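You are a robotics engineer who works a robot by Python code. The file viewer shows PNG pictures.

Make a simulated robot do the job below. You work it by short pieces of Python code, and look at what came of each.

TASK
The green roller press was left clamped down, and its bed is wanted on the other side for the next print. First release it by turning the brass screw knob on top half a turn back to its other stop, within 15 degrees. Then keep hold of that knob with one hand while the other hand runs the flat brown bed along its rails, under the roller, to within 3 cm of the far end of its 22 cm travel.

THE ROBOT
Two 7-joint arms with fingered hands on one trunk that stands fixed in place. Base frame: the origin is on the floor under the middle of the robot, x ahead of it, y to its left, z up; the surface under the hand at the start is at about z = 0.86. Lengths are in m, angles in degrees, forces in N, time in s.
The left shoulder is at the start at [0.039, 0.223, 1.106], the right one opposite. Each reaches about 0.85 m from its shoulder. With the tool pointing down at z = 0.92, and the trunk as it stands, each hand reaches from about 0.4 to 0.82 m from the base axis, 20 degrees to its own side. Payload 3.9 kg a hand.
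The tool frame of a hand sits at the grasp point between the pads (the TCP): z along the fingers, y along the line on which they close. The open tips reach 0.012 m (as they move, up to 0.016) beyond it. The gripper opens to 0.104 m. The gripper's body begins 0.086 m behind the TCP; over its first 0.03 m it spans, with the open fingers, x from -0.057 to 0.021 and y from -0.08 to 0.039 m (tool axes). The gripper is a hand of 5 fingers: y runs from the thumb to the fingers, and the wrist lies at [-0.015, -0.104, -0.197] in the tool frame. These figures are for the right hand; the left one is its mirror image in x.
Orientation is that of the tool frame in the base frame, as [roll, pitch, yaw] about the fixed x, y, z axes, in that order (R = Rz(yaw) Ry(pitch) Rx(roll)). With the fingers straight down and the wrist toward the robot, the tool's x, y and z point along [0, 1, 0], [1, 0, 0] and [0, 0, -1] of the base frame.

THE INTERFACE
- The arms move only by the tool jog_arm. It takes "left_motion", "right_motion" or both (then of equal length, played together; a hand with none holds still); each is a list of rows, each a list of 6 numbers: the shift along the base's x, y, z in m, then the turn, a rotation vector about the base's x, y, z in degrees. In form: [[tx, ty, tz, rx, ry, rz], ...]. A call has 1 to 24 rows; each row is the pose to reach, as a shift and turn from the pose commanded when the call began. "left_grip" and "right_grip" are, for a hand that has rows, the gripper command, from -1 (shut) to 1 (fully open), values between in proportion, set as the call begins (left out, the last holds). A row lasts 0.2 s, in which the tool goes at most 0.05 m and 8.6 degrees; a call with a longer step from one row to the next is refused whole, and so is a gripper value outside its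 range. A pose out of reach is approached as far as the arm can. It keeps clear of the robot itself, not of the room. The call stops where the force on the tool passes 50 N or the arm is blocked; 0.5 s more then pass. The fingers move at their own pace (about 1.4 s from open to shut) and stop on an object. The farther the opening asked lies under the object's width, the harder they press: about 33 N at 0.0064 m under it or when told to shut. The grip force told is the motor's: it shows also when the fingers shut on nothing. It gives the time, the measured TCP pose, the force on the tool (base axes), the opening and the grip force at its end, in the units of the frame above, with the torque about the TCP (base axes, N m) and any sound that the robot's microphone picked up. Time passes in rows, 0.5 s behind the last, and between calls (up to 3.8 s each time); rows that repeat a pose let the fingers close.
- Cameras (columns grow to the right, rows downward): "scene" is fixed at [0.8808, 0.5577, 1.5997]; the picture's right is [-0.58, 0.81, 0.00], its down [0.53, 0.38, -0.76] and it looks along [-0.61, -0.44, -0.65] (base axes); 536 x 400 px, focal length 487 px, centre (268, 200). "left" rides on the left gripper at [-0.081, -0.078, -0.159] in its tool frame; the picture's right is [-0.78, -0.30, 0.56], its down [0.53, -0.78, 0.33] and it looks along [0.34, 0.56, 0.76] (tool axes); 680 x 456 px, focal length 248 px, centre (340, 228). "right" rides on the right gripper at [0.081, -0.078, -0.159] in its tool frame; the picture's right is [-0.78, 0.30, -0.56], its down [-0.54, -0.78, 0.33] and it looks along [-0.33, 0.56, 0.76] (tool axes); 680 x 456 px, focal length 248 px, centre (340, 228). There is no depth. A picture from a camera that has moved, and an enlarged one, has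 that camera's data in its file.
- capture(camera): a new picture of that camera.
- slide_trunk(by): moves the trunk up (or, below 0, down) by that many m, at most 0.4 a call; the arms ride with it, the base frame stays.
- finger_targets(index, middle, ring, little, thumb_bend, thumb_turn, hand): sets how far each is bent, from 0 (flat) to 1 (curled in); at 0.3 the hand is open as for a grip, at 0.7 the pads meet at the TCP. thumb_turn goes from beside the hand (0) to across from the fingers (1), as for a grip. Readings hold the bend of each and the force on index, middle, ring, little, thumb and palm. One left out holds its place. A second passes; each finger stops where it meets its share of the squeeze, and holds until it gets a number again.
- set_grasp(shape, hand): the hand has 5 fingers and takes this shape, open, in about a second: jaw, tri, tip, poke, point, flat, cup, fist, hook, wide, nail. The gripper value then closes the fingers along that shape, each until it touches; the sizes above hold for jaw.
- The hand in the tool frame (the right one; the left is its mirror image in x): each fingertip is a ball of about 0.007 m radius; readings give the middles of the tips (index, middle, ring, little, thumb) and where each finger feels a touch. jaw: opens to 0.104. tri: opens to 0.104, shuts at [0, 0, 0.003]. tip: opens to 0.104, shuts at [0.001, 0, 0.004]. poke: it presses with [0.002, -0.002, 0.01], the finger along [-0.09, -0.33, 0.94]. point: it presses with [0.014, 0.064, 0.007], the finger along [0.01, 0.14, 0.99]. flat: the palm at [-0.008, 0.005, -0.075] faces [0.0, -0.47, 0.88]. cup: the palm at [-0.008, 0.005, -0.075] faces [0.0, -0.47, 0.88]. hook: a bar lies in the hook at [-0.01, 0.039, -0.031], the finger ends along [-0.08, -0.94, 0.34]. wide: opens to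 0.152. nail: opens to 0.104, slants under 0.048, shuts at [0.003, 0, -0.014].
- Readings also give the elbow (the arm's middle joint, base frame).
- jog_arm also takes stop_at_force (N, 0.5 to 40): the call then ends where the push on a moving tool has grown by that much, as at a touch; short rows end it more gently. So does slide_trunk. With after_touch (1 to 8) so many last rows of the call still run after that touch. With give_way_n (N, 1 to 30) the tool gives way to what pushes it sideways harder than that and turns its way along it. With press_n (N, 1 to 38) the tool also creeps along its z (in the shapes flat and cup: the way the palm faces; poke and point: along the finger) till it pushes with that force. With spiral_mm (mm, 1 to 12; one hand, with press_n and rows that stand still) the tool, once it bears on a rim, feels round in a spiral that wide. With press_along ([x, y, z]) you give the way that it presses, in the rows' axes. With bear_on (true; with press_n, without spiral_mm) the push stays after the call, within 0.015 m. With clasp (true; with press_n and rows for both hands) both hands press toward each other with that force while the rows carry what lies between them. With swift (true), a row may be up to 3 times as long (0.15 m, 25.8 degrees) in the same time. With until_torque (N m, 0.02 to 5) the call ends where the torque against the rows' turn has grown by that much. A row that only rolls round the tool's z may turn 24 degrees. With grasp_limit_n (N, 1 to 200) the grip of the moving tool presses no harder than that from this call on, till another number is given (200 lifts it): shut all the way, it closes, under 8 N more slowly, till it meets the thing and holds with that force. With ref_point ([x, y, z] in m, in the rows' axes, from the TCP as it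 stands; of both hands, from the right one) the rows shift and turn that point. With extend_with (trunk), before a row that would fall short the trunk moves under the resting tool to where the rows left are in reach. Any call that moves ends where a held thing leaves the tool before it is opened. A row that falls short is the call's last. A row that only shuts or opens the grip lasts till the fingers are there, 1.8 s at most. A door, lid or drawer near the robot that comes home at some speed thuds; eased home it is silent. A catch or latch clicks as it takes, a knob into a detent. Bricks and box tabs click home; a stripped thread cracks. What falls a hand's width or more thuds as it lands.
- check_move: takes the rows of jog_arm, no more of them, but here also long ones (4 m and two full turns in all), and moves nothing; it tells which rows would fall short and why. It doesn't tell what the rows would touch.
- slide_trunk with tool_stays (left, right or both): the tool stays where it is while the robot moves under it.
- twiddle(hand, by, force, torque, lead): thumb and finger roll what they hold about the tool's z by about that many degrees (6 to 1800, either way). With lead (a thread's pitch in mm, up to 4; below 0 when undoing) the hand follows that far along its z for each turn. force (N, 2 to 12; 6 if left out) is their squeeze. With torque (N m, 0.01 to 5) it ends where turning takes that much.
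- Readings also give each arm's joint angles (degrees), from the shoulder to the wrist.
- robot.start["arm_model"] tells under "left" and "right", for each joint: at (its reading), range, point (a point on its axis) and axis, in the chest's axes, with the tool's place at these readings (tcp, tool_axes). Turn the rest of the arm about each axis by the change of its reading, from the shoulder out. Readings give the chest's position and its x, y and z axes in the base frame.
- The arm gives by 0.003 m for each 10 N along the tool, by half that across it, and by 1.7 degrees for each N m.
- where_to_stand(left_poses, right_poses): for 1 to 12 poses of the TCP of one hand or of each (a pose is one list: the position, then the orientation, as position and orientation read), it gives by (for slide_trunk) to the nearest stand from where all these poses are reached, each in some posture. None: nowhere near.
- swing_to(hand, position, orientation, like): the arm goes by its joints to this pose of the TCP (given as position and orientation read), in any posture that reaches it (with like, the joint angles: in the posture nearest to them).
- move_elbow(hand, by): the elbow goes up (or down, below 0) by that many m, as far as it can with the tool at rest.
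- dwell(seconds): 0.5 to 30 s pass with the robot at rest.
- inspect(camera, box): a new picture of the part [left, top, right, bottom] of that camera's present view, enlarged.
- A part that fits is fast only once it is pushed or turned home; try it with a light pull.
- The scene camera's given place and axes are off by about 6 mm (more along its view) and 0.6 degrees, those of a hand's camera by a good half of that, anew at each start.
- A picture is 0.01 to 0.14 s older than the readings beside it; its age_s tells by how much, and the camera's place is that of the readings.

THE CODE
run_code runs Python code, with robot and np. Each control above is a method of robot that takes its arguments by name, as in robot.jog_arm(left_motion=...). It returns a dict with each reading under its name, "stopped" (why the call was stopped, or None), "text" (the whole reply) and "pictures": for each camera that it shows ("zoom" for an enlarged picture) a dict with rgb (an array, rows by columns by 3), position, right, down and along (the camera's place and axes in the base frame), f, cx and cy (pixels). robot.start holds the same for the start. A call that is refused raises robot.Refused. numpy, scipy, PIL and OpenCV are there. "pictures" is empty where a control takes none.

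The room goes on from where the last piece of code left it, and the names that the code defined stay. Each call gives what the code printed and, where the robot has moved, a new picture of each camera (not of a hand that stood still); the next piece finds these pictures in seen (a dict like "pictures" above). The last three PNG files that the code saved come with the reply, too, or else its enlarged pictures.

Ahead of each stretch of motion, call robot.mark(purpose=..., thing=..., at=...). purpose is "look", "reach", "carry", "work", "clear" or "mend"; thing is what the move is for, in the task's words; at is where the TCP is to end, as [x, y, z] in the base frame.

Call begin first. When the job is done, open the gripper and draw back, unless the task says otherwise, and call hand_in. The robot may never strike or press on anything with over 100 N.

Request:
begin()

```text
The code runs in /workdir/runs/start0.
t: 0.0
left_position: [0.3574, 0.4802, 1.2569]
left_orientation: [179.8, 0.1, 90.0]
left_wrist_force: [0.0, -0.6, 0.7]
left_moment: [0.0, 0.02, 0.0]
left_width: 0.1033
left_gripper_force: 0.1
left_shape: jaw
left_bend: [0.3, 0.3, 0.3, 0.3, 0.3, 0.97]
left_finger forces: [0.0, 0.1, 0.1, 0.1, 0.0, 0.1]
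left_fingertips: [[-0.0059, 0.0583, 0.0035], [0.0114, 0.059, 0.0045], [0.0279, 0.0597, 0.0001], [0.0431, 0.0577, -0.0182], [-0.0004, -0.0591, 0.0022]]
left_joint angles: [18.0, 116.0, 27.5, 85.2, 113.3, -92.3, 7.3]
left_elbow: [0.0224, 0.5135, 1.2587]
right_position: [0.369, 0.0115, 1.2404]
right_orientation: [-179.9, 0.1, 90.0]
right_wrist_force: [0.1, 0.0, -0.9]
right_moment: [0.01, 0.02, -0.02]
right_width: 0.1038
right_gripper_force: 0.1
right_shape: jaw
right_bend: [0.3, 0.3, 0.3, 0.3, 0.3, 0.97]
right_finger forces: [0.1, 0.1, 0.1, 0.0, 0.1, 0.1]
right_fingertips: [[0.0056, 0.0581, 0.0034], [-0.0107, 0.0592, 0.0041], [-0.028, 0.059, 0.0002], [-0.0426, 0.0568, -0.0192], [0.0001, -0.0588, 0.0023]]
right_joint angles: [147.2, 16.5, -84.5, 94.6, -75.2, 98.2, -100.1]
right_elbow: [0.2348, -0.2988, 1.3585]
trunk travel left (down, up): [-0.225, 0.166]
chest position: [0.0002, 0.0024, 1.1088]
chest axes: [[0.995, 0.0002, -0.1001], [-0.0004, 1.0, -0.002], [0.1001, 0.002, 0.995]]
at 0 s; pictures: scene, right, left
```

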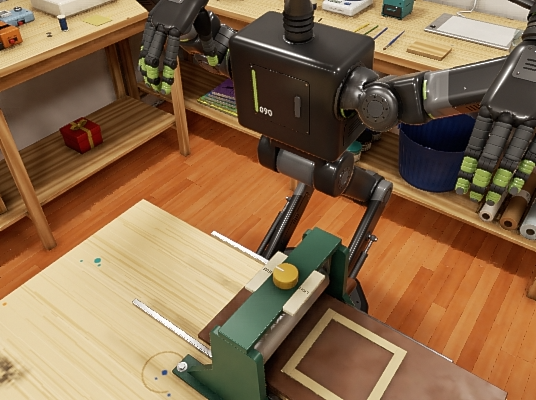

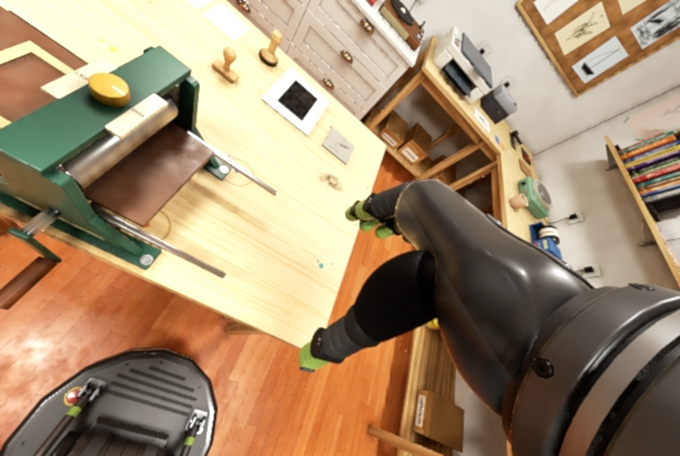

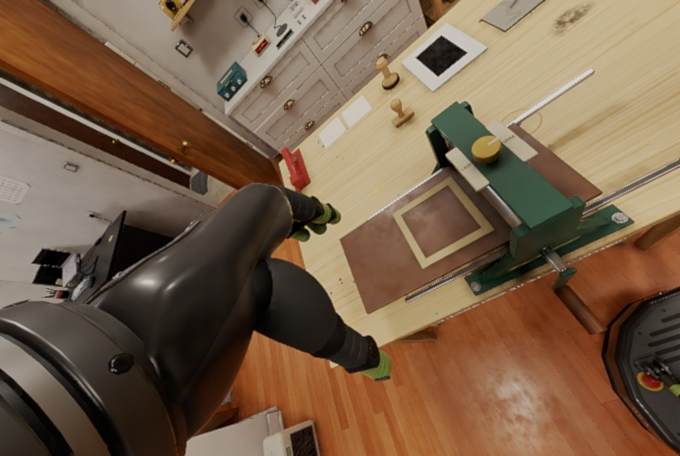

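```python
from PIL import Image
import pickle
S=robot.start
print(S.keys())
for k,p in S['pictures'].items():
    print(k,{kk:(vv if kk!='rgb' else vv.shape) for kk,vv in p.items()})
print(S['arm_model'])
z1=robot.inspect(camera='scene',box=[220,220,360,330])['pictures']['zoom']
z2=robot.inspect(camera='left',box=[420,90,570,220])['pictures']['zoom']
z3=robot.inspect(camera='right',box=[40,30,210,160])['pictures']['zoom']
for z in (z1,z2,z3): print({kk:(vv if kk!='rgb' else vv.shape) for kk,vv in z.items()})
```

```text
dict_keys(['stopped', 'text', 't', 'left_position', 'left_orientation', 'left_wrist_force', 'left_moment', 'left_width', 'left_gripper_force', 'left_shape', 'left_bend', 'left_finger forces', 'left_fingertips', 'left_joint angles', 'left_elbow', 'right_position', 'right_orientation', 'right_wrist_force', 'right_moment', 'right_width', 'right_gripper_force', 'right_shape', 'right_bend', 'right_finger forces', 'right_fingertips', 'right_joint angles', 'right_elbow', 'trunk travel left (down, up)', 'chest position', 'chest axes', 'pictures', 'arm_model'])
scene {'position': array([0.8808, 0.5577, 1.5997]), 'right': array([-0.5823,  0.813 ,  0.    ]), 'down': array([ 0.5317,  0.3809, -0.7565]), 'along': array([-0.615 , -0.4405, -0.654 ]), 'f': 486.8, 'cx': 268.0, 'cy': 200.0, 'age_s': 0.067, 'rgb': (400, 536, 3)}
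right {'position': array([0.2896, 0.0931, 1.4001]), 'right': array([ 0.2966, -0.7752,  0.5577]), 'down': array([-0.7768, -0.5356, -0.3313]), 'along': array([ 0.5555, -0.3349, -0.761 ]), 'f': 248.0, 'cx': 340.0, 'cy': 228.0, 'age_s': 0.024, 'rgb': (456, 680, 3)}
left {'position': array([0.2794, 0.4009, 1.4156]), 'right': array([-0.2965, -0.7766, -0.5558]), 'down': array([-0.7771,  0.5345, -0.3324]), 'along': array([ 0.5552,  0.3333, -0.762 ]), 'f': 248.0, 'cx': 340.0, 'cy': 228.0, 'age_s': 0.046, 'rgb': (456, 680, 3)}
{'left': {'at': [18.02, 116.04, 27.53, 85.22, 113.34, -92.27, 7.3], 'range': [[-66.0, 170.0], [-23.0, 147.0], [-147.0, 147.0], [2.0, 144.0], [-164.0, 164.0], [-115.0, 115.0], [-172.0, 172.0]], 'point': [[0.0399, 0.1513, 0.0009], [0.0399, 0.2208, 0.001], [0.0265, 0.3091, 0.0423], [0.0096, 0.5108, 0.1518], [0.0735, 0.5166, 0.2269], [0.2177, 0.4902, 0.3711], [0.255, 0.4903, 0.3307]], 'axis': [[0.0002, -1.0, -0.002], [0.9509, -0.0004, 0.3094], [0.136, -0.8976, -0.4193], [0.6859, 0.3907, -0.6139], [-0.701, 0.1285, -0.7015], [-0.0926, -0.9917, -0.0891], [-0.6788, -0.0026, 0.7343]], 'slides': [False, False, False, False, False, False, False], 'tcp': [0.3414, 0.4758, 0.1853], 'tool_axes': [[-0.0007, 1.0, 0.0029], [0.995, 0.0004, 0.1002], [0.1002, 0.0029, -0.995]]}, 'right': {'at': [147.23, 16.48, -84.48, 94.62, -75.22, 98.21, -100.09], 'range': [[-66.0, 170.0], [-23.0, 147.0], [-147.0, 147.0], [2.0, 144.0], [-164.0, 164.0], [-115.0, 115.0], [-172.0, 172.0]], 'point': [[0.0399, -0.1557, 0.0003], [0.04, -0.2253, 0.0002], [0.091, -0.2533, 0.0794], [0.2114, -0.2996, 0.27], [0.2248, -0.2095, 0.3083], [0.2309, -0.0093, 0.3547], [0.2682, -0.0091, 0.3143]], 'axis': [[0.0002, -1.0, -0.002], [0.8409, 0.0012, -0.5412], [0.5191, -0.2851, 0.8058], [-0.8517, -0.0934, 0.5156], [0.0297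, 0.9738, 0.2255], [-0.7231, 0.1767, -0.6677], [0.6788, 0.0026, -0.7344]], 'slides': [False, False, False, False, False, False, False], 'tcp': [0.3545, 0.0064, 0.1689], 'tool_axes': [[-0.0006, 1.0, 0.003], [0.995, 0.0003, 0.1001], [0.1001, 0.0031, -0.995]]}}
{'position': array([0.8808, 0.5577, 1.5997]), 'right': array([-0.5823,  0.813 ,  0.    ]), 'down': array([ 0.5317,  0.3809, -0.7565]), 'along': array([-0.615 , -0.4405, -0.654 ]), 'f': 1770.1, 'cx': 188.0, 'cy': -72.7, 'age_s': 0.067, 'rgb': (400, 536, 3)}
{'position': array([0.2794, 0.4009, 1.4156]), 'right': array([-0.2965, -0.7766, -0.5558]), 'down': array([-0.7771,  0.5345, -0.3324]), 'along': array([ 0.5552,  0.3333, -0.762 ]), 'f': 869.9, 'cx': -203.7, 'cy': 484.1, 'age_s': 0.046, 'rgb': (456, 680, 3)}
{'position': array([0.2896, 0.0931, 1.4001]), 'right': array([ 0.2966, -0.7752,  0.5577]), 'down': array([-0.7768, -0.5356, -0.3313]), 'along': array([ 0.5555, -0.3349, -0.761 ]), 'f': 869.9, 'cx': 1094.2, 'cy': 694.5, 'age_s': 0.024, 'rgb': (456, 680, 3)}
at 0 s; pictures: 002_zoom.png, 003_zoom.png, 004_zoom.png
```

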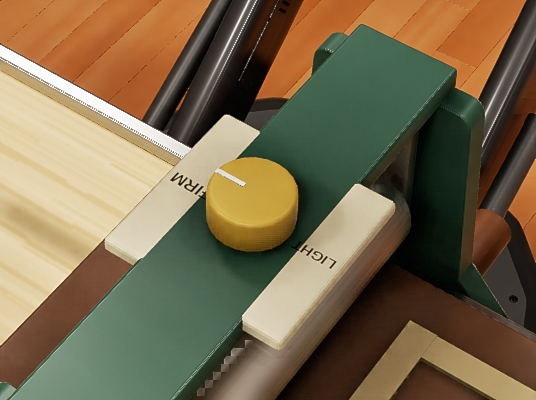

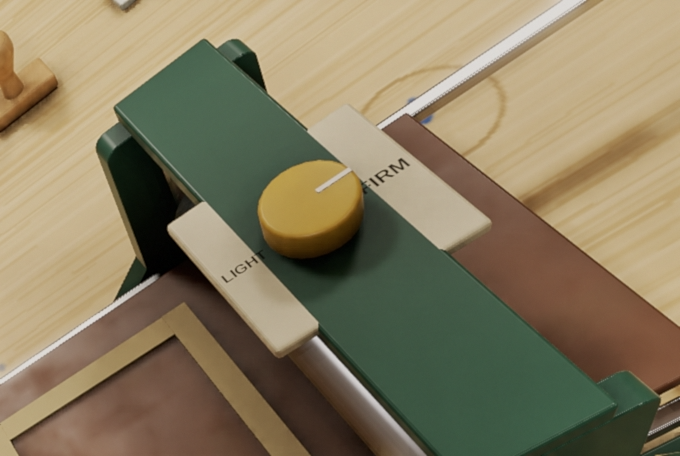

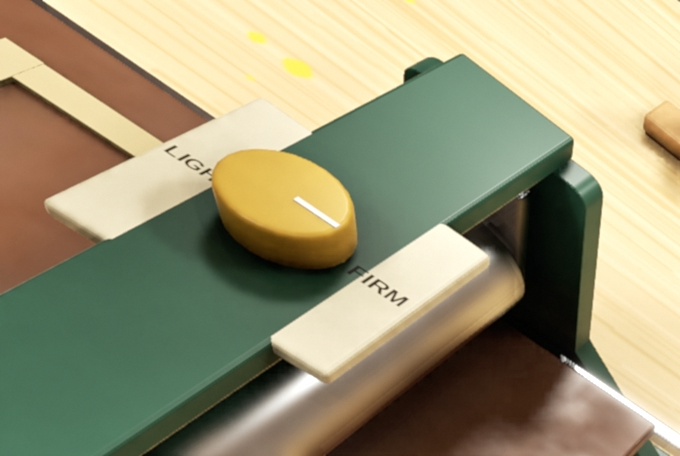

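```python
def ray(c,u,v):
    d=c['right']*(u-c['cx'])/c['f']+c['down']*(v-c['cy'])/c['f']+c['along']
    return np.array(c['position']),d/np.linalg.norm(d)
def tri(*obs):
    A=np.zeros((3,3));b=np.zeros(3);rs=[]
    for c,u,v in obs:
        o,d=ray(c,u,v);M=np.eye(3)-np.outer(d,d);A+=M;b+=M@o;rs.append((o,d))
    p=np.linalg.solve(A,b)
    return p.round(4),[round(float(np.linalg.norm(np.cross(p-o,d))),4) for o,d in rs]
def onz(c,u,v,z):
    o,d=ray(c,u,v);return (o+d*(z-o[2])/d[2]).round(4)
def proj(c,p):
    q=np.array(p)-c['position'];z=q@c['along']
    return np.array([c['cx']+c['f']*(q@c['right'])/z,c['cy']+c['f']*(q@c['down'])/z])
print('knob top',tri((z1,253,189),(z2,311,196),(z3,283,191)))
print('knob top hands',tri((z2,311,196),(z3,283,191)))
print('mark in',tri((z1,244,184),(z2,317,190),(z3,295,199)))
print('mark out',tri((z1,216,172),(z2,351,170),(z3,338,225)))
print('bridge far left',tri((z2,115,108),(z3,462,55)))
print('bridge far right',tri((z2,205,40),(z3,573,141)))
print('bridge near right',tri((z2,615,408),(z1,361,25)))
zs=robot.inspect(camera='scene',box=[120,210,420,400])['pictures']['zoom']
zl=robot.inspect(camera='left',box=[320,150,560,330])['pictures']['zoom']
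zs2=robot.inspect(camera='scene',box=[300,240,536,400])['pictures']['zoom']
```

```text
knob top (array([0.5008, 0.3035, 1.0758]), [0.0114, 0.0076, 0.006])
knob top hands (array([0.5001, 0.2969, 1.0807]), [0.0026, 0.0026])
mark in (array([0.5011, 0.3   , 1.076 ]), [0.0109, 0.0068, 0.0059])
mark out (array([0.5015, 0.2869, 1.0753]), [0.0111, 0.0072, 0.0065])
bridge far left (array([0.6219, 0.3215, 1.0597]), [0.0027, 0.0027])
bridge far right (array([0.6217, 0.2733, 1.0597]), [0.0025, 0.0025])
bridge near right (array([0.3763, 0.2824, 1.0555]), [0.0085, 0.0085])
at 0 s; pictures: 005_zoom.png, 006_zoom.png, 007_zoom.png
```

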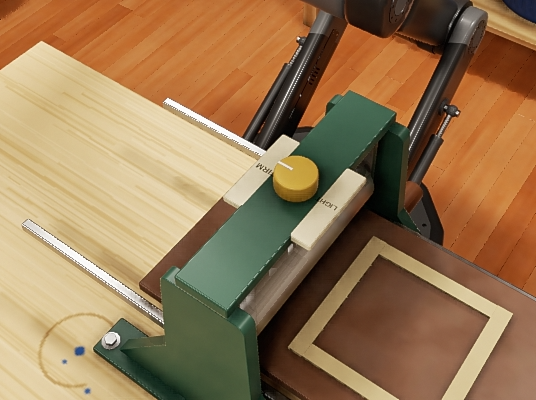

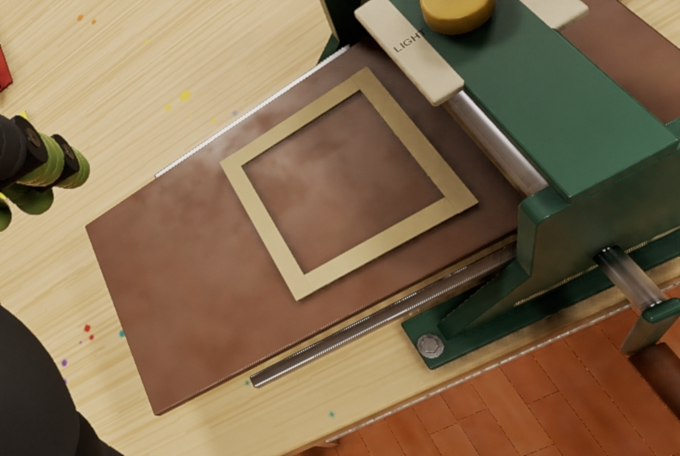

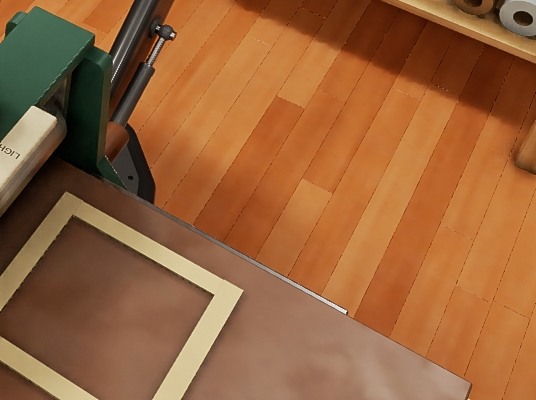

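```python
zr=robot.inspect(camera='right',box=[60,100,300,290])['pictures']['zoom']
zl2=robot.inspect(camera='left',box=[470,50,680,250])['pictures']['zoom']
zr2=robot.inspect(camera='right',box=[0,130,200,320])['pictures']['zoom']
```

```text
at 0 s; pictures: 008_zoom.png, 009_zoom.png, 010_zoom.png
```

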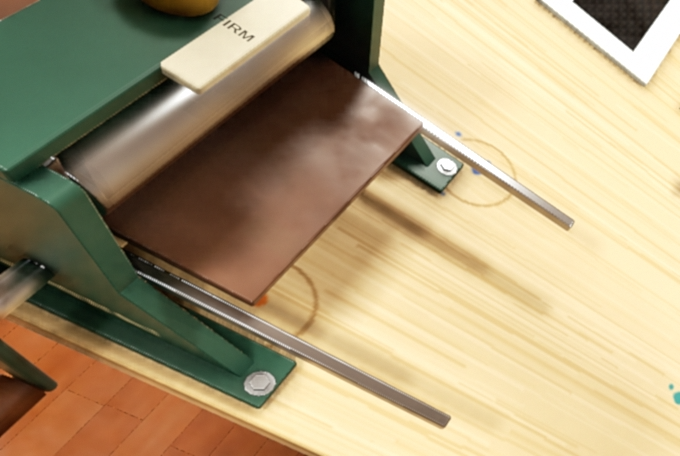

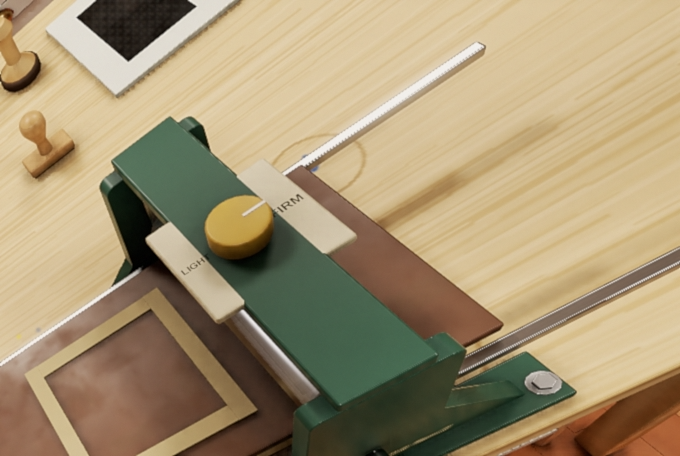

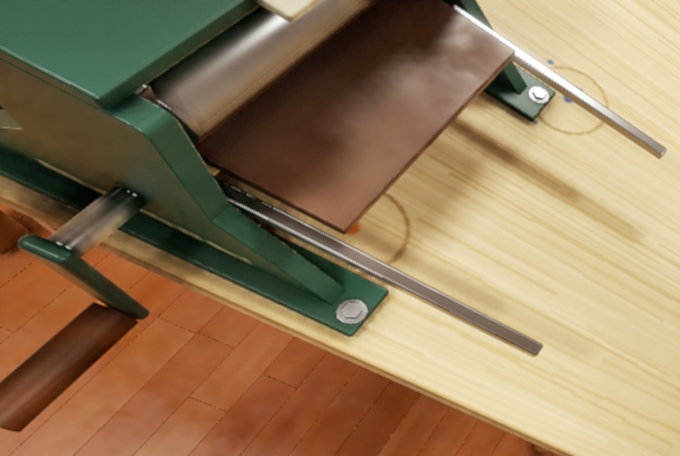

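```python
from scipy.optimize import least_squares
from scipy.spatial.transform import Rotation as R
cams={'s':[z1,zs,zs2],'l':[z2,zl,zl2],'r':[z3,zr,zr2]}
def camof(c):
    for k,v in cams.items():
        if any(c is x for x in v): return k
P={
'knob':[(z1,253,189),(z2,311,196),(z3,283,191)],
'markin':[(z1,244,184),(z2,317,190),(z3,295,199)],
'markout':[(z1,216,172),(z2,351,170),(z3,338,225)],
'br_fl':[(z2,115,108),(z3,462,55),(zs,226,311)],
'br_fr':[(z2,205,40),(z3,573,141),(zs,175,275)],
'br_nr':[(z2,615,408),(z1,361,25),(zr2,99,99)],
'br_nl':[(z1,456,69),(zl,572,196)],
'F_fr':[(z1,105,243),(z2,349,104),(z3,490,261)],
'F_nr':[(z1,226,114),(z2,492,223),(z3,326,376)],
'L_fl':[(z1,280,343),(z2,167,228),(z3,259,99)],
'L_nl':[(z1,396,204),(z2,279,352),(z3,45,202)],
'bed_fr':[(zs,139,282),(zl2,303,166),(zr,422,124)],
'bed_nr':[(zl2,503,325),(zr,253,301)],
'rail_fr':[(zs,25,224),(zl2,482,45),(zr,572,223)],
'rail_nr':[(zs,166,102),(zr,447,421)],
'bolt_nr':[(zl2,543,381),(zr,259,383)],
'bolt_fr':[(zs,110,339),(zr,446,166)],
'fr_nr':[(zs,375,236),(zl,478,203)],
'fr_fr':[(zs,288,347),(zl,366,67),(z3,8,38)],
'fr_nl':[(zs,513,313),(zl,297,299)],
'bed_nl':[(zs2,471,383),(zl,156,413)],
'rail_nl':[(zs2,347,312),(zl,253,381)],
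}
names=list(P)
def corr(c,x):
    Rm=R.from_rotvec(x[3:]).as_matrix()
    d=dict(c);d['position']=c['position']+x[:3]
    for k in('right','down','along'): d[k]=Rm@c[k]
    return d
idx={'s':0,'l':1,'r':2}
def res(x):
    r=[]
    for i,n in enumerate(names):
        p=x[18+3*i:21+3*i]
        for c,u,v in P[n]:
            k=idx[camof(c)]
            r+=list((proj(corr(c,x[6*k:6*k+6]),p)-[u,v])/1.5)
    for k,(sp,sr) in enumerate([(.006,.6),(.0035,.35),(.0035,.35)]):
        r+=list(x[6*k:6*k+3]/sp)+list(x[6*k+3:6*k+6]/np.radians(sr))
    return np.array(r)
x0=np.r_[np.zeros(18),np.concatenate([tri(*P[n])[0] for n in names])]
sol=least_squares(res,x0,loss='soft_l1')
X=sol.x
for k in range(3): print(X[6*k:6*k+3].round(4),np.degrees(X[6*k+3:6*k+6]).round(2))
W={n:X[18+3*i:21+3*i] for i,n in enumerate(names)}
for n in names:
    print(n,W[n].round(4),[np.round(proj(corr(c,X[6*idx[camof(c)]:][:6]),W[n])-[u,v],1).tolist() for c,u,v in P[n]])
```

```text
[ 0.0005 -0.007   0.0037] [-0.33 -0.09  0.68]
[ 0.0025  0.0014 -0.0002] [-0.    0.04  0.14]
[-0.0028  0.0003 -0.0009] [-0.02  0.09  0.  ]
knob [0.5011 0.299  1.0775] [[-0.6, -1.3], [-1.1, 1.3], [0.4, 0.1]]
markin [0.5015 0.2954 1.0776] [[0.3, 0.2], [1.0, 0.8], [0.6, -1.0]]
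markout [0.5021 0.2824 1.0769] [[0.3, -0.5], [-1.3, -0.5], [-0.0, 1.0]]
br_fl [0.6229 0.3234 1.0572] [[0.2, -0.6], [-0.5, 0.1], [-0.1, 0.5]]
br_fr [0.6224 0.275  1.0574] [[1.2, -0.5], [-0.9, -0.3], [-0.5, 1.3]]
br_nr [0.3807 0.2751 1.0569] [[0.5, -2.0], [0.9, 1.8], [-0.7, 0.4]]
br_nl [0.3802 0.3223 1.0581] [[-0.4, -0.2], [-0.3, 0.4]]
F_fr [0.5431 0.2574 1.0559] [[-1.6, -0.4], [0.1, 1.2], [-0.2, -0.5]]
F_nr [0.4602 0.2577 1.0578] [[0.2, 0.7], [0.4, -0.6], [-0.3, 0.0]]
L_fl [0.5425 0.3409 1.0574] [[0.8, 0.4], [1.4, 0.0], [0.4, -0.6]]
L_nl [0.4603 0.3403 1.0579] [[-1.3, -0.3], [-1.0, -0.1], [-0.5, 0.6]]
bed_fr [0.5937 0.1997 0.9488] [[0.8, 0.5], [0.3, -0.5], [0.1, -0.0]]
bed_nr [0.4091 0.1998 0.9483] [[-0.4, -0.9], [-0.4, 0.8]]
rail_fr [0.6038 0.0598 0.9359] [[-0.4, -0.9], [-0.8, 0.0], [-0.1, 0.8]]
rail_nr [0.4011 0.0604 0.9354] [[0.1, 0.0], [0.1, -0.0]]
bolt_nr [0.3819 0.1792 0.8733] [[0.3, 0.8], [0.3, -0.8]]
bolt_fr [0.6213 0.1787 0.8733] [[0.6, 0.1], [0.6, -0.0]]
fr_nr [0.433  0.3419 0.9533] [[0.0, 0.0], [0.0, -0.0]]
fr_fr [0.4853 0.3606 1.0875] [[86.5, -161.5], [-0.8, 1.3], [0.9, -0.1]]
fr_nl [0.4335 0.4761 0.9543] [[-0.1, -0.0], [-0.1, 0.1]]
bed_nl [0.4083 0.6167 0.9496] [[0.0, -0.0], [0.0, -0.0]]
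rail_nl [0.3992 0.5368 0.9401] [[-0.3, -0.0], [-0.3, 0.3]]
at 0 s; pictures: none, as the robot has not moved
```

```python
P['fr_fr']=[(zs,288,347),(zl,366,67)]
P['blue']=[(zs,79,351),(zl2,314,168),(zr,476,171)]
P['blue2']=[(zs,87,391),(zr,458,133)]
names=list(P)
x0=np.r_[np.zeros(18),np.concatenate([tri(*P[n])[0] for n in names])]
X=least_squares(res,x0,loss='soft_l1').x
W={n:X[18+3*i:21+3*i] for i,n in enumerate(names)}
for k in range(3): print(X[6*k:6*k+3].round(4),np.degrees(X[6*k+3:6*k+6]).round(2))
for n in ['knob','br_fl','br_nr','bed_fr','bed_nr','bed_nl','fr_fr','blue','blue2']: print(n,W[n].round(4))
CS=lambda c:corr(c,X[0:6]); CL=lambda c:corr(c,X[6:12]); CR=lambda c:corr(c,X[12:18])
L0=S['pictures']['left'];R0=S['pictures']['right'];S0=S['pictures']['scene']
print('crank hub',tri((CL(zl),660,310),(CR(zr2),45,250)))
print('crank end',tri((CL(L0),556,289),(CR(zr2),140,315)))
print('crank handle end',tri((CL(L0),600,329),(CR(zr2),5,410)))
# yaw range
K=W['knob'].copy()
def Rdown(yaw): return R.from_euler('xyz',[180,0,yaw],degrees=True)
pl=np.array(S['left_position']);Rl=R.from_euler('xyz',S['left_orientation'],degrees=True)
for y0 in (-60,-45,-30,-15,0,20):
    rows=[]
    d=np.array([K[0],K[1],1.076])-pl
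    for y in [ (90+y0)/2,y0]+list(y0+np.arange(15,196,15)):
        rows.append(list(d)+[0,0,y-90])
    r=robot.check_move(left_motion=rows)
    print(y0,r['text'])
```

```text
[ 0.0005 -0.0072  0.003 ] [-0.34 -0.06  0.65]
[ 0.0026  0.0016 -0.0004] [-0.01  0.02  0.11]
[-0.003   0.0001 -0.0006] [0.   0.08 0.03]
knob [0.5011 0.2992 1.0778]
br_fl [0.6228 0.3236 1.0576]
br_nr [0.3807 0.2754 1.0569]
bed_fr [0.5936 0.2    0.9492]
bed_nr [0.4091 0.2    0.9484]
bed_nl [0.4085 0.6165 0.95  ]
fr_fr [0.5695 0.342  0.9535]
blue [0.6428 0.158  0.8618]
blue2 [0.6668 0.1922 0.8636]
crank hub (array([0.3345, 0.3002, 0.9291]), [0.0008, 0.0008])
crank end (array([0.3344, 0.2999, 0.7718]), [0.0011, 0.0011])
crank handle end (array([0.2555, 0.2961, 0.8177]), [0.0026, 0.0026])
-60 left hand would fall short: row 2, 3 (row 2: joint 2, 6 at its end (1 is at the shoulder); short by 0.001 m and 12.0 degrees; another posture of the arm reaches the last pose; with extend_with the robot looks for a place from which the rows are in reach)
left fingertips at the last pose, as now bent (base frame): [[0.546, 0.335, 1.074], [0.535, 0.348, 1.073], [0.524, 0.361, 1.077], [0.511, 0.369, 1.096], [0.459, 0.257, 1.075]]
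-45 every row is in reach
left fingertips at the last pose, as now bent (base frame): [[0.535, 0.346, 1.074], [0.521, 0.355, 1.073], [0.507, 0.364, 1.077], [0.492, 0.369, 1.096], [0.472, 0.247, 1.075]]
-30 every row is in reach
left fingertips at the last pose, as now bent (base frame): [[0.522, 0.353, 1.074], [0.506, 0.358, 1.073], [0.489, 0.364, 1.077], [0.474, 0.365, 1.096], [0.486, 0.242, 1.075]]
-15 every row is in reach
left fingertips at the last pose, as now bent (base frame): [[0.507, 0.357, 1.074], [0.49, 0.358, 1.073], [0.473, 0.359, 1.077], [0.458, 0.356, 1.096], [0.501, 0.24, 1.075]]
0 left hand would fall short: row 15 (row 15: joint 2, 6 at its end (1 is at the shoulder); short by 0.002 m and 8.0 degrees; another posture of the arm reaches the last pose; with extend_with the robot looks for a place from which the rows are in reach)
left fingertips at the last pose, as now bent (base frame): [[0.492, 0.356, 1.074], [0.475, 0.353, 1.073], [0.458, 0.349, 1.077], [0.445, 0.342, 1.096], [0.516, 0.242, 1.075]]
20 left hand would fall short: row 14, 15 (row 14: joint 2, 6 at its end (1 is at the shoulder); short by 0.002 m and 13.0 degrees; another posture of the arm reaches the last pose; with extend_with the robot looks for a place from which the rows are in reach)
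left fingertips at the last pose, as now bent (base frame): [[0.473, 0.349, 1.074], [0.458, 0.341, 1.073], [0.444, 0.332, 1.077], [0.433, 0.321, 1.096], [0.535, 0.25, 1.075]]
at 0 s; pictures: scene
```

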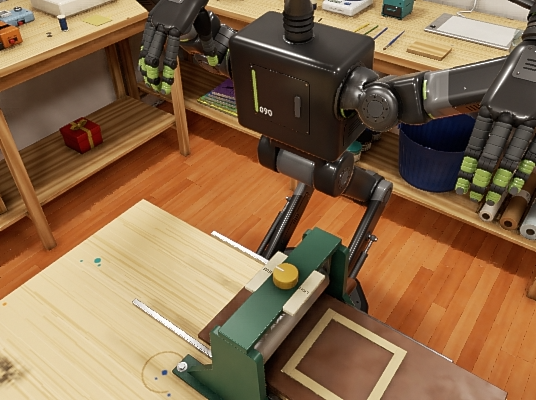

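```python
pr=np.array(S['right_position']);Rr=R.from_euler('xyz',S['right_orientation'],degrees=True)
def rowto(p0,R0,p1,R1):
    return list(np.array(p1)-p0)+list(np.degrees((R1*R0.inv()).as_rotvec()))
for yaw in (0,-15):
  for pit in (0,10):
    Rt=R.from_euler('z',yaw,degrees=True)*R.from_euler('x',-90-pit,degrees=True)
    rows=[rowto(pr,Rr,p,Rt) for p in ([0.51,0.10,0.96],[0.51,0.16,0.944],[0.51,0.225,0.944],[0.51,0.11,0.944],[0.51,0.0,0.944],[0.51,-0.06,0.944],[0.48,-0.12,1.05])]
    r=robot.check_move(right_motion=rows)
    print(yaw,pit,r['text'])
AM=S['arm_model']
def fk(side,q,chest_p,chest_ax):
    m=AM[side];T=np.eye(4);pts=[]
    for i in range(7):
        a=np.array(m['axis'][i]);a/=np.linalg.norm(a);p=np.array(m['point'][i])
        pts.append((T@np.r_[p,1])[:3])
        Rm=R.from_rotvec(a*np.radians(q[i]-m['at'][i])).as_matrix()
        Ti=np.eye(4);Ti[:3,:3]=Rm;Ti[:3,3]=p-Rm@p;T=T@Ti
    C=np.array(chest_ax).T
    tcp=C@(T@np.r_[m['tcp'],1])[:3]+chest_p
    Rt=C@T[:3,:3]@np.array(m['tool_axes']).T
    return tcp,Rt,[C@p+chest_p for p in pts]
cp=np.array(S['chest position']);ca=S['chest axes']
print(fk('right',S['right_joint angles'],cp,ca)[:2])
def ik(side,p,Rt,q0):
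    lo,hi=np.array(AM[side]['range']).T
    def f(q):
        t,Rm,_=fk(side,q,cp,ca)
        return np.r_[(t-p)*1000,np.degrees((R.from_matrix(Rm)*Rt.inv()).as_rotvec())*3,(q-q0)*0.01]
    s=least_squares(f,np.clip(q0,lo+.1,hi-.1),bounds=(lo,hi));return s.x,np.linalg.norm(s.fun[:6])
from scipy.spatial.transform import Slerp
q=np.array(S['right_joint angles']);Rt=R.from_euler('x',-90,degrees=True)
sl=Slerp([0,1],R.concatenate([Rr,Rt]))
for s in np.linspace(0,1,9):
    p=pr+(np.array([0.51,0.14,0.95])-pr)*s
    q,e=ik('right',p,sl(s),q);print(p.round(3),q.round(0),round(e,1),fk('right',q,cp,ca)[2][3].round(3))
for y in (0.225,0.11,0,-0.06):
    q,e=ik('right',np.array([0.51,y,0.944]),Rt,q);print(y,q.round(0),round(e,1),fk('right',q,cp,ca)[2][3].round(3))
```

```text
0 0 every row is in reach
right fingertips at the last pose, as now bent (base frame): [[0.486, -0.119, 0.993], [0.469, -0.118, 0.992], [0.452, -0.122, 0.992], [0.437, -0.14, 0.994], [0.48, -0.119, 1.11]]
0 10 every row is in reach
right fingertips at the last pose, as now bent (base frame): [[0.486, -0.129, 0.994], [0.469, -0.128, 0.993], [0.452, -0.132, 0.993], [0.437, -0.15, 0.998], [0.48, -0.109, 1.109]]
-15 0 every row is in reach
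right fingertips at the last pose, as now bent (base frame): [[0.486, -0.12, 0.993], [0.47, -0.115, 0.992], [0.453, -0.114, 0.992], [0.433, -0.129, 0.994], [0.48, -0.119, 1.11]]
-15 10 every row is in reach
right fingertips at the last pose, as now bent (base frame): [[0.484, -0.13, 0.994], [0.467, -0.125, 0.993], [0.45, -0.124, 0.993], [0.431, -0.138, 0.998], [0.483, -0.11, 1.109]]
(array([0.37002193, 0.00908964, 1.24121599]), array([[-3.26640202e-04,  1.00004461e+00, -9.64898828e-04],
       [ 1.00000557e+00,  3.30556707e-04,  1.52279931e-03],
       [ 1.43815399e-03, -9.64532513e-04, -1.00005024e+00]]))
[0.369 0.012 1.24 ] [ 147.   16.  -85.   94.  -75.   98. -100.] 0.0 [ 0.238 -0.294  1.357]
[0.387 0.028 1.204] [142.  16. -87.  93. -72.  95. -89.] 0.0 [ 0.262 -0.294  1.337]
[0.404 0.044 1.168] [136.  17. -88.  92. -70.  90. -80.] 0.0 [ 0.285 -0.298  1.311]
[0.422 0.06  1.132] [129.  18. -90.  92. -68.  83. -71.] 0.0 [ 0.305 -0.304  1.281]
[0.44  0.076 1.095] [122.  19. -91.  91. -66.  76. -63.] 0.0 [ 0.322 -0.312  1.247]
[0.457 0.092 1.059] [115.  21. -93.  91. -65.  67. -56.] 0.0 [ 0.336 -0.32   1.21 ]
[0.475 0.108 1.023] [108.  22. -93.  90. -64.  58. -50.] 0.0 [ 0.345 -0.325  1.17 ]
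[0.492 0.124 0.986] [100.  22. -94.  89. -63.  49. -45.] 0.0 [ 0.351 -0.327  1.128]
[0.51 0.14 0.95] [ 92.  21. -94.  86. -62.  39. -41.] 0.0 [ 0.352 -0.323  1.083]
0.225 [ 92.   7. -95.  76. -63.  36. -38.] 0.0 [ 0.367 -0.245  1.082]
0.11 [ 91.  26. -93.  89. -61.  40. -44.] 0.0 [ 0.342 -0.348  1.077]
0 [ 88.  42. -89.  94. -55.  48. -55.] 0.0 [ 0.296 -0.425  1.071]
-0.06 [ 86.  49. -87.  94. -51.  53. -62.] 0.0 [ 0.268 -0.457  1.069]
at 0 s; pictures: scene
```

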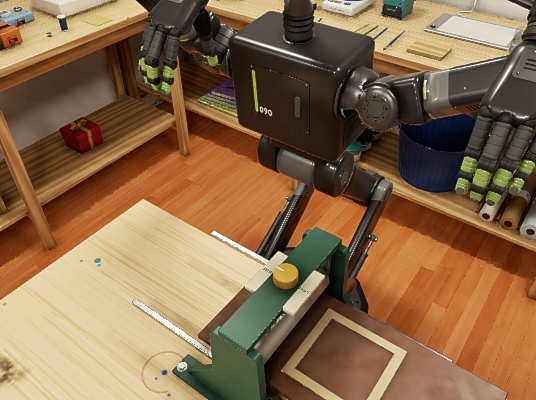

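```python
def pose(r,side): return np.array(r[side+'_position']),R.from_euler('xyz',r[side+'_orientation'],degrees=True)
def show(r,side):
    print('stopped',r['stopped'],'t',r['t'])
    for k in r:
        if k.startswith(side+'_'): print(' ',k,r[k])
    for k in r:
        if 'sound' in k or 'chest' in k: print(' ',k,r[k])
def gv(w): return 2*w/0.104-1
def ease(n):
    t=np.arange(1,n+1)/n
    return 0.5*t+0.5*(3*t**2-2*t**3)
robot.mark(purpose='reach',thing='brass screw knob',at=[0.501,0.299,1.076])
r=robot.set_grasp(shape='tri',hand='left')
show(r,'left')
tgt=np.array([K[0],K[1],1.108]);Y0=-22
c1=np.array([K[0]-0.01,K[1]+0.012,1.20])
rows=[]
for s in ease(18):
    p=(1-s)**2*pl+2*s*(1-s)*c1+s*s*tgt
    rows.append(list(p-pl)+[0,0,(Y0-90)*s])
r=robot.jog_arm(left_motion=rows,left_grip=gv(0.062))
cmdL=(tgt.copy(),Rdown(Y0))
print(r['text'])
```

```text
stopped None t 0.9
  left_position [0.3573, 0.4799, 1.2569]
  left_orientation [179.8, 0.1, 90.0]
  left_wrist_force [0.2, 0.6, 0.6]
  left_moment [0.01, -0.03, -0.04]
  left_width 0.102
  left_gripper_force 0.0
  left_shape tri
  left_bend [0.31, 0.3, 0.93, 0.92, 0.3, 0.97]
  left_finger forces [0.0, 0.1, 0.0, 0.0, 0.0, 0.1]
  left_fingertips [[-0.0085, 0.0578, 0.0034], [0.0093, 0.0596, 0.004], [0.0247, -0.0072, -0.0524], [0.0373, -0.0077, -0.0551], [-0.0004, -0.0591, 0.0022]]
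  left_joint angles [18.1, 116.0, 27.5, 85.3, 113.3, -92.3, 7.4]
  left_elbow [0.0224, 0.5135, 1.2587]
  chest position [0.0001, 0.0024, 1.1088]
  chest axes [[0.995, -0.0003, -0.1001], [0.0001, 1.0, -0.002], [0.1001, 0.002, 0.995]]
t: 5.2
left_position: [0.4994, 0.2992, 1.1076]
left_orientation: [179.8, 0.1, -21.7]
left_wrist_force: [0.0, -0.7, 0.1]
left_moment: [-0.01, -0.01, 0.02]
left_width: 0.061
left_gripper_force: 0.0
left_shape: tri
left_bend: [0.46, 0.46, 0.95, 0.96, 0.47, 1.0]
left_finger forces: [0.1, 0.0, 0.0, 0.1, 0.0, 0.0]
left_fingertips: [[-0.0089, 0.0377, 0.0049], [0.0093, 0.0375, 0.0038], [0.0251, -0.0068, -0.0548], [0.0355, -0.0077, -0.0605], [0.0005, -0.0376, 0.0026]]
left_joint angles: [-51.0, 138.5, 64.1, 55.7, 149.7, -105.8, -91.7]
left_elbow: [0.2584, 0.4257, 1.2403]
right_position: [0.369, 0.0119, 1.242]
right_orientation: [-179.9, 0.1, 90.0]
right_wrist_force: [-0.1, -0.7, 0.3]
right_moment: [0.0, -0.05, 0.02]
right_width: 0.1038
right_gripper_force: 0.1
right_shape: jaw
right_bend: [0.3, 0.3, 0.3, 0.3, 0.3, 0.97]
right_finger forces: [0.0, 0.1, 0.0, 0.0, 0.0, 0.0]
right_fingertips: [[0.0056, 0.0581, 0.0034], [-0.0107, 0.0592, 0.0041], [-0.028, 0.059, 0.0002], [-0.0426, 0.0568, -0.0192], [0.0001, -0.0588, 0.0023]]
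right_joint angles: [147.4, 16.3, -84.4, 94.4, -75.1, 98.4, -100.1]
right_elbow: [0.2334, -0.2963, 1.3526]
left joints allow a turn about the tool's z of: [10.0, -200.0]
trunk travel left (down, up): [-0.225, 0.166]
chest position: [0.0002, 0.0014, 1.108]
chest axes: [[0.9948, -0.0001, -0.1019], [0.0, 1.0, -0.0014], [0.1019, 0.0014, 0.9948]]
at 5 s; pictures: scene, left
```

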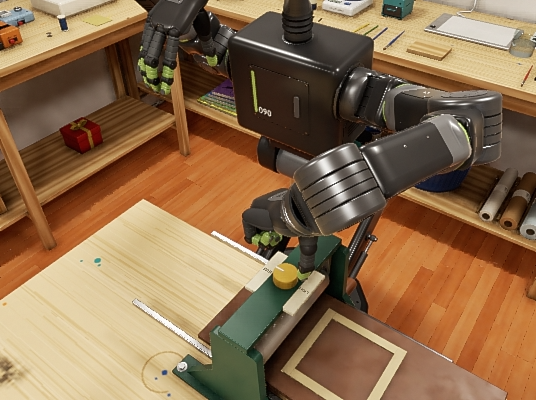

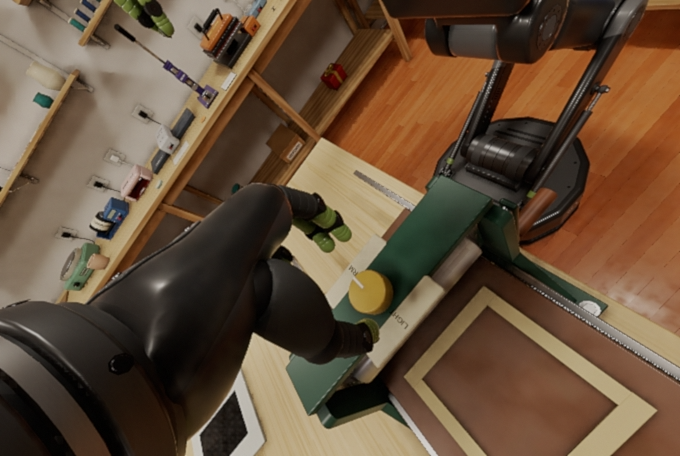

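```python
L1=seen['left']
a1=robot.inspect(camera='left',box=[310,235,460,355])['pictures']['zoom']
a2=robot.inspect(camera='left',box=[260,150,560,440])['pictures']['zoom']
a3=robot.inspect(camera='right',box=[20,0,220,140])['pictures']['zoom']
for a in (a1,a2,a3): print({kk:(vv if kk!='rgb' else vv.shape) for kk,vv in a.items()})
print(proj(a1,K))
```

```text
{'position': array([0.4554, 0.4028, 1.2666]), 'right': array([-0.6111,  0.5619, -0.5574]), 'down': array([ 0.7851,  0.52  , -0.3366]), 'along': array([ 0.1007, -0.6434, -0.759 ]), 'f': 942.4, 'cx': 169.0, 'cy': -26.6, 'age_s': 0.025, 'rgb': (456, 680, 3)}
{'position': array([0.4554, 0.4028, 1.2666]), 'right': array([-0.6111,  0.5619, -0.5574]), 'down': array([ 0.7851,  0.52  , -0.3366]), 'along': array([ 0.1007, -0.6434, -0.759 ]), 'f': 389.9, 'cx': 229.9, 'cy': 122.6, 'age_s': 0.025, 'rgb': (456, 680, 3)}
{'position': array([0.2911, 0.0924, 1.3986]), 'right': array([ 0.2977, -0.7741,  0.5587]), 'down': array([-0.7755, -0.5374, -0.3313]), 'along': array([ 0.5567, -0.3347, -0.7603]), 'f': 807.7, 'cx': 1056.6, 'cy': 742.6, 'age_s': 0.036, 'rgb': (456, 680, 3)}
[253.00343792 173.44064519]
at 5 s; pictures: 026_zoom.png, 027_zoom.png, 028_zoom.png
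```

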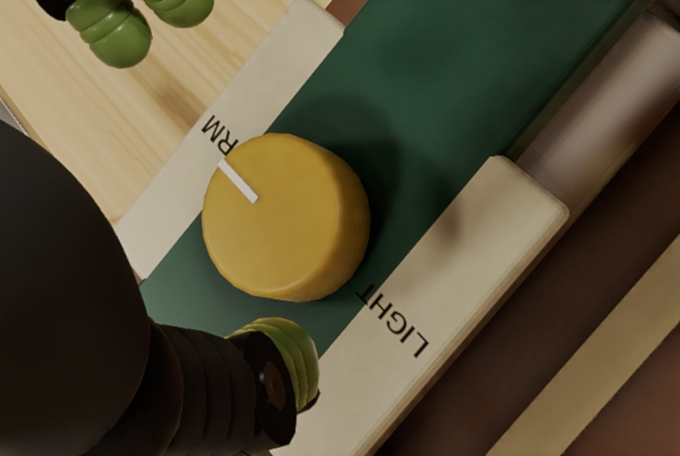

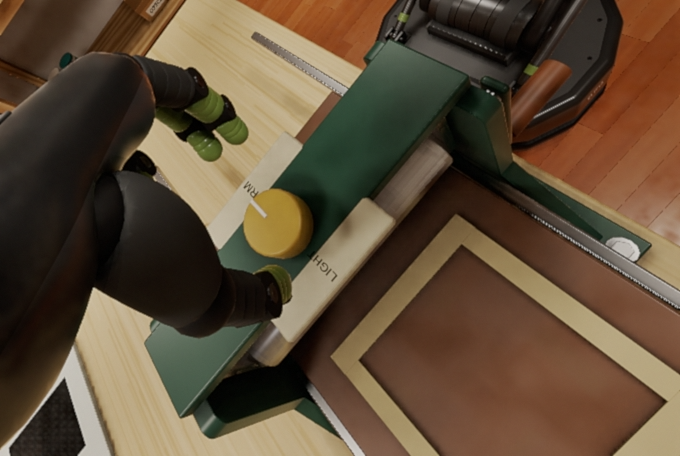

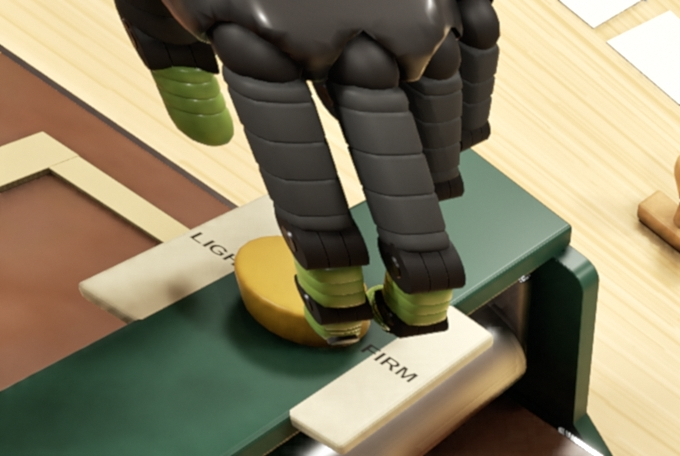

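```python
def corr2(c,x):
    B=np.c_[c['right'],c['down'],c['along']]
    Rm=R.from_rotvec(B@x[3:]).as_matrix()
    d=dict(c);d['position']=c['position']+B@x[:3]
    for k in('right','down','along'): d[k]=Rm@c[k]
    return d
cams['l']+= [a1,a2]; cams['r']+=[a3]
add={'knob':[(a1,273,214)],'markin':[(a1,255,201)],'markout':[(a1,221,162)],'L_nl':[(a1,569,210),(a3,80,285)],
'F_nr':[(a2,285,131),(a3,340,449)],'br_nr':[(a2,387,40)],'br_nl':[(a2,467,75)],'br_fr':[(a2,145,343),(a3,570,229)],'br_fl':[(a2,181,415)],
'rail_nr':[(a2,254,36)],'fr_nr':[(a2,457,214)],'fr_fr':[(a2,331,358),(a3,43,131)],'bed_nr':[(a2,331,92)]}
for k,v in add.items(): P[k]=P[k]+v
pl1,Rl1=pose(r,'left');tips=np.array(r['left_fingertips'])
tipsW=pl1+Rl1.apply(tips)
print('tips proj a2',[proj(a2,t).round(0) for t in tipsW]);print('tips proj a3',[proj(a3,t).round(0) for t in tipsW])
def res2(x):
    rr=[]
    for i,n in enumerate(names):
        p=x[18+3*i:21+3*i]
        for c,u,v in P[n]:
            k=idx[camof(c)]
            rr+=list((proj(corr2(c,x[6*k:6*k+6]),p)-[u,v])/1.5)
    for k,(sp,sr) in enumerate([(.006,.6),(.0035,.35),(.0035,.35)]):
        rr+=list(x[6*k:6*k+3]/sp)+list(x[6*k+3:6*k+6]/np.radians(sr))
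    return np.array(rr)
x0=np.r_[np.zeros(18),np.concatenate([W[n] for n in names])]
X=least_squares(res2,x0,loss='soft_l1').x
W={n:X[18+3*i:21+3*i] for i,n in enumerate(names)}
for k in range(3): print(X[6*k:6*k+3].round(4),np.degrees(X[6*k+3:6*k+6]).round(2))
for n in names:
    print(n,W[n].round(4),[np.round(proj(corr2(c,X[6*idx[camof(c)]:][:6]),W[n])-[u,v],1).tolist() for c,u,v in P[n]])
CS=lambda c:corr2(c,X[0:6]); CL=lambda c:corr2(c,X[6:12]); CR=lambda c:corr2(c,X[12:18])
print('tips proj a2',[proj(CL(a2),t).round(0) for t in tipsW]);print('tips proj a3',[proj(CR(a3),t).round(0) for t in tipsW])
```

```text
tips proj a2 [array([233., 126.]), array([207., 143.]), array([118., 210.]), array([ 89., 222.]), array([266., 268.])]
tips proj a3 [array([322., 322.]), array([381., 310.]), array([321.,  31.]), array([356.,  11.]), array([193., 121.])]
[-0.0055 -0.0027 -0.0012] [ 0.07 -0.8  -0.15]
[-0.0041 -0.0031  0.0057] [-0.08  0.04 -0.09]
[-0.0025 -0.0014  0.0002] [-0.08  0.03 -0.  ]
knob [0.505  0.3015 1.0767] [[0.2, 0.8], [-3.0, 3.0], [-0.3, 0.3], [-2.6, -1.4]]
markin [0.5054 0.2974 1.0777] [[0.0, 0.1], [0.3, 0.3], [1.3, -1.5], [0.8, -0.3]]
markout [0.5055 0.2842 1.0772] [[0.2, -2.1], [-0.5, -1.0], [0.0, 1.2], [0.4, 0.9]]
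br_fl [0.6261 0.325  1.0574] [[0.6, -0.9], [-0.7, 0.8], [-0.2, -0.3], [-0.0, 2.1]]
br_fr [0.6263 0.2768 1.0569] [[0.7, -0.4], [-0.6, 0.4], [-1.1, 2.0], [0.3, -0.9], [-0.2, -1.8]]
br_nr [0.3845 0.277  1.0571] [[0.9, -2.4], [1.1, 0.7], [-0.0, -0.1], [3.3, 0.8]]
br_nl [0.3842 0.324  1.0579] [[-0.6, -0.6], [-0.1, 0.3], [0.4, 0.6]]
F_fr [0.5467 0.2593 1.0559] [[-1.7, -0.5], [-0.1, 1.3], [-0.2, -0.3]]
F_nr [0.4639 0.2594 1.0573] [[-0.1, 0.7], [0.8, -0.2], [0.8, 1.1], [0.0, 0.1], [-1.5, -2.7]]
L_fl [0.5462 0.3428 1.0574] [[0.7, 0.3], [0.9, 0.0], [0.4, -0.5]]
L_nl [0.4639 0.3422 1.0571] [[-0.9, 0.2], [-0.8, 1.2], [-0.0, 2.6], [-2.9, 0.1], [-5.5, -0.7]]
bed_fr [0.5973 0.2016 0.9489] [[0.7, 0.4], [0.2, -0.5], [0.1, 0.1]]
bed_nr [0.4128 0.2017 0.9488] [[-0.2, -1.1], [-0.2, 0.6], [0.7, 0.0]]
rail_fr [0.6074 0.0617 0.9359] [[-0.5, -1.0], [-0.9, 0.0], [-0.1, 0.8]]
rail_nr [0.4049 0.0624 0.9348] [[0.2, 0.2], [0.2, -0.1], [0.1, -0.3]]
bolt_nr [0.3856 0.1812 0.8737] [[0.4, 0.9], [0.4, -0.9]]
bolt_fr [0.625  0.1805 0.8734] [[0.6, 0.1], [0.6, -0.0]]
fr_nr [0.4369 0.3435 0.9531] [[-0.0, -0.1], [0.1, -0.1], [0.1, 0.2]]
fr_fr [0.5165 0.3738 1.0659] [[78.6, -113.1], [-35.0, 0.0], [40.0, -0.6], [61.7, -0.2]]
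fr_nl [0.4375 0.4776 0.9541] [[-0.1, -0.0], [-0.0, 0.0]]
bed_nl [0.4123 0.6178 0.9495] [[0.1, -0.0], [0.1, -0.1]]
rail_nl [0.4032 0.5382 0.9399] [[-0.3, -0.0], [-0.2, 0.2]]
blue [0.6467 0.1595 0.8614] [[0.3, 0.1], [-0.1, -0.2], [0.2, 0.1]]
blue2 [0.6707 0.1937 0.8632] [[-0.2, -0.0], [-0.2, 0.0]]
tips proj a2 [array([241., 131.]), array([214., 149.]), array([124., 221.]), array([ 94., 233.]), array([276., 279.])]
tips proj a3 [array([328., 325.]), array([387., 312.]), array([328.,  33.]), array([362.,  13.]), array([199., 122.])]
at 5 s; pictures: none, as the robot has not moved
```

```python
import cv2
P['fr_fr']=[(zs,288,347),(zl,366,67),(a2,331,358)]
tipobs=[(a2,0,234,130),(a2,1,209,147)]
def res3(x):
    rr=list(res2(x))
    for c,i,u,v in tipobs:
        k=idx[camof(c)]
        rr+=list((proj(corr2(c,x[6*k:6*k+6]),tipsW[i])-[u,v])/3)
    return np.array(rr)
W['fr_fr']=np.array([0.57,0.342,0.953])
x0=np.r_[np.zeros(18),np.concatenate([W[n] for n in names])]
X=least_squares(res3,x0,loss='soft_l1').x
W={n:X[18+3*i:21+3*i] for i,n in enumerate(names)}
for k in range(3): print(X[6*k:6*k+3].round(4),np.degrees(X[6*k+3:6*k+6]).round(2))
for n in names:
    print(n,W[n].round(4),[np.round(proj(corr2(c,X[6*idx[camof(c)]:][:6]),W[n])-[u,v],1).tolist() for c,u,v in P[n]])
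mid=(W['br_fl']+W['br_fr']+W['br_nl']+W['br_nr'])/4;print('bridge mid',mid,(W['F_fr']+W['F_nr']+W['L_fl']+W['L_nl'])/4)
def overlay(c,cc,pts,name,sc=1):
    im=np.ascontiguousarray(c['rgb'].copy())
    for p in pts:
        u,v=proj(cc,p)
        cv2.circle(im,(int(round(u)),int(round(v))),1,(255,0,0),-1)
    Image.fromarray(im).save(name)
th=np.linspace(0,2*np.pi,40)
circ=[W['knob']+[.018*np.cos(t),.018*np.sin(t),dz] for t in th for dz in (0,-0.014)]
overlay(a1,CL(a1),circ+list(tipsW),'o1.png');overlay(a3,CR(a3),circ+list(tipsW),'o2.png');overlay(a2,CL(a2),circ+list(tipsW),'o3.png')
```

```text
[-0.0052 -0.001   0.0013] [-0.   -0.82 -0.08]
[-0.0021 -0.0018  0.0087] [-0.04  0.07 -0.02]
[-0.0033 -0.0003  0.002 ] [-0.13 -0.01 -0.11]
knob [0.5048 0.3014 1.0732] [[0.3, 0.7], [-3.3, 3.0], [-0.1, 0.3], [-2.2, -1.4]]
markin [0.5052 0.2973 1.0741] [[-0.0, -0.1], [0.1, 0.3], [1.6, -1.4], [1.0, -0.3]]
markout [0.5053 0.2841 1.0737] [[0.2, -2.3], [-0.7, -1.1], [0.1, 1.2], [0.5, 0.8]]
br_fl [0.6257 0.3248 1.054 ] [[0.3, -0.8], [-0.5, 1.0], [-0.0, -0.6], [0.1, 2.4]]
br_fr [0.626  0.2766 1.0535] [[0.5, -0.5], [-0.6, 0.6], [-0.9, 1.7], [0.3, -0.8], [-0.3, -1.6]]
br_nr [0.3842 0.2771 1.0532] [[1.1, -1.7], [1.4, 0.7], [0.2, -0.3], [3.7, 0.7]]
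br_nl [0.3841 0.324  1.0541] [[-0.7, -0.6], [-0.1, 0.3], [0.5, 0.6]]
F_fr [0.5465 0.2591 1.0523] [[-1.7, -0.6], [-0.3, 1.1], [-0.2, -0.2]]
F_nr [0.4637 0.2593 1.0536] [[-0.2, 0.7], [0.7, -0.2], [0.8, 1.0], [0.1, 0.0], [-1.5, -2.8]]
L_fl [0.546  0.3427 1.0538] [[1.0, 0.1], [0.6, 0.3], [0.8, -0.5]]
L_nl [0.4637 0.3422 1.0535] [[-0.5, 0.0], [-1.0, 1.6], [0.5, 2.3], [-1.6, -0.0], [-5.0, -1.0]]
bed_fr [0.5971 0.2012 0.945 ] [[0.7, 0.4], [0.1, -0.5], [0.1, 0.1]]
bed_nr [0.4126 0.2015 0.9444] [[-0.1, -0.8], [-0.1, 0.3], [0.8, 0.1]]
rail_fr [0.6072 0.061  0.9318] [[-0.6, -0.9], [-0.9, -0.2], [-0.4, 1.1]]
rail_nr [0.4045 0.0615 0.9303] [[-0.1, 0.2], [-0.1, -0.0], [-0.1, -0.3]]
bolt_nr [0.3853 0.1809 0.8687] [[0.5, 1.2], [0.5, -1.3]]
bolt_fr [0.6249 0.1801 0.8692] [[0.7, 0.1], [0.6, -0.0]]
fr_nr [0.4369 0.3434 0.9493] [[-0.1, -0.1], [0.1, -0.1], [0.1, 0.2]]
fr_fr [0.5733 0.3435 0.9494] [[0.7, 0.5], [-0.0, -0.6], [0.0, -0.5]]
fr_nl [0.4376 0.4775 0.9503] [[-0.2, -0.0], [-0.1, 0.1]]
bed_nl [0.4127 0.6178 0.9458] [[-0.0, 0.0], [-0.0, 0.0]]
rail_nl [0.4035 0.5382 0.9362] [[-0.3, -0.0], [-0.3, 0.3]]
blue [0.6465 0.159  0.8572] [[0.4, 0.1], [-0.1, -0.2], [0.3, 0.2]]
blue2 [0.6706 0.1933 0.8591] [[-0.1, -0.0], [-0.1, 0.0]]
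bridge mid [0.50501598 0.30059669 1.05369819] [0.50497011 0.30085703 1.05331251]
at 5 s; pictures: o1.png, o2.png, o3.png
```

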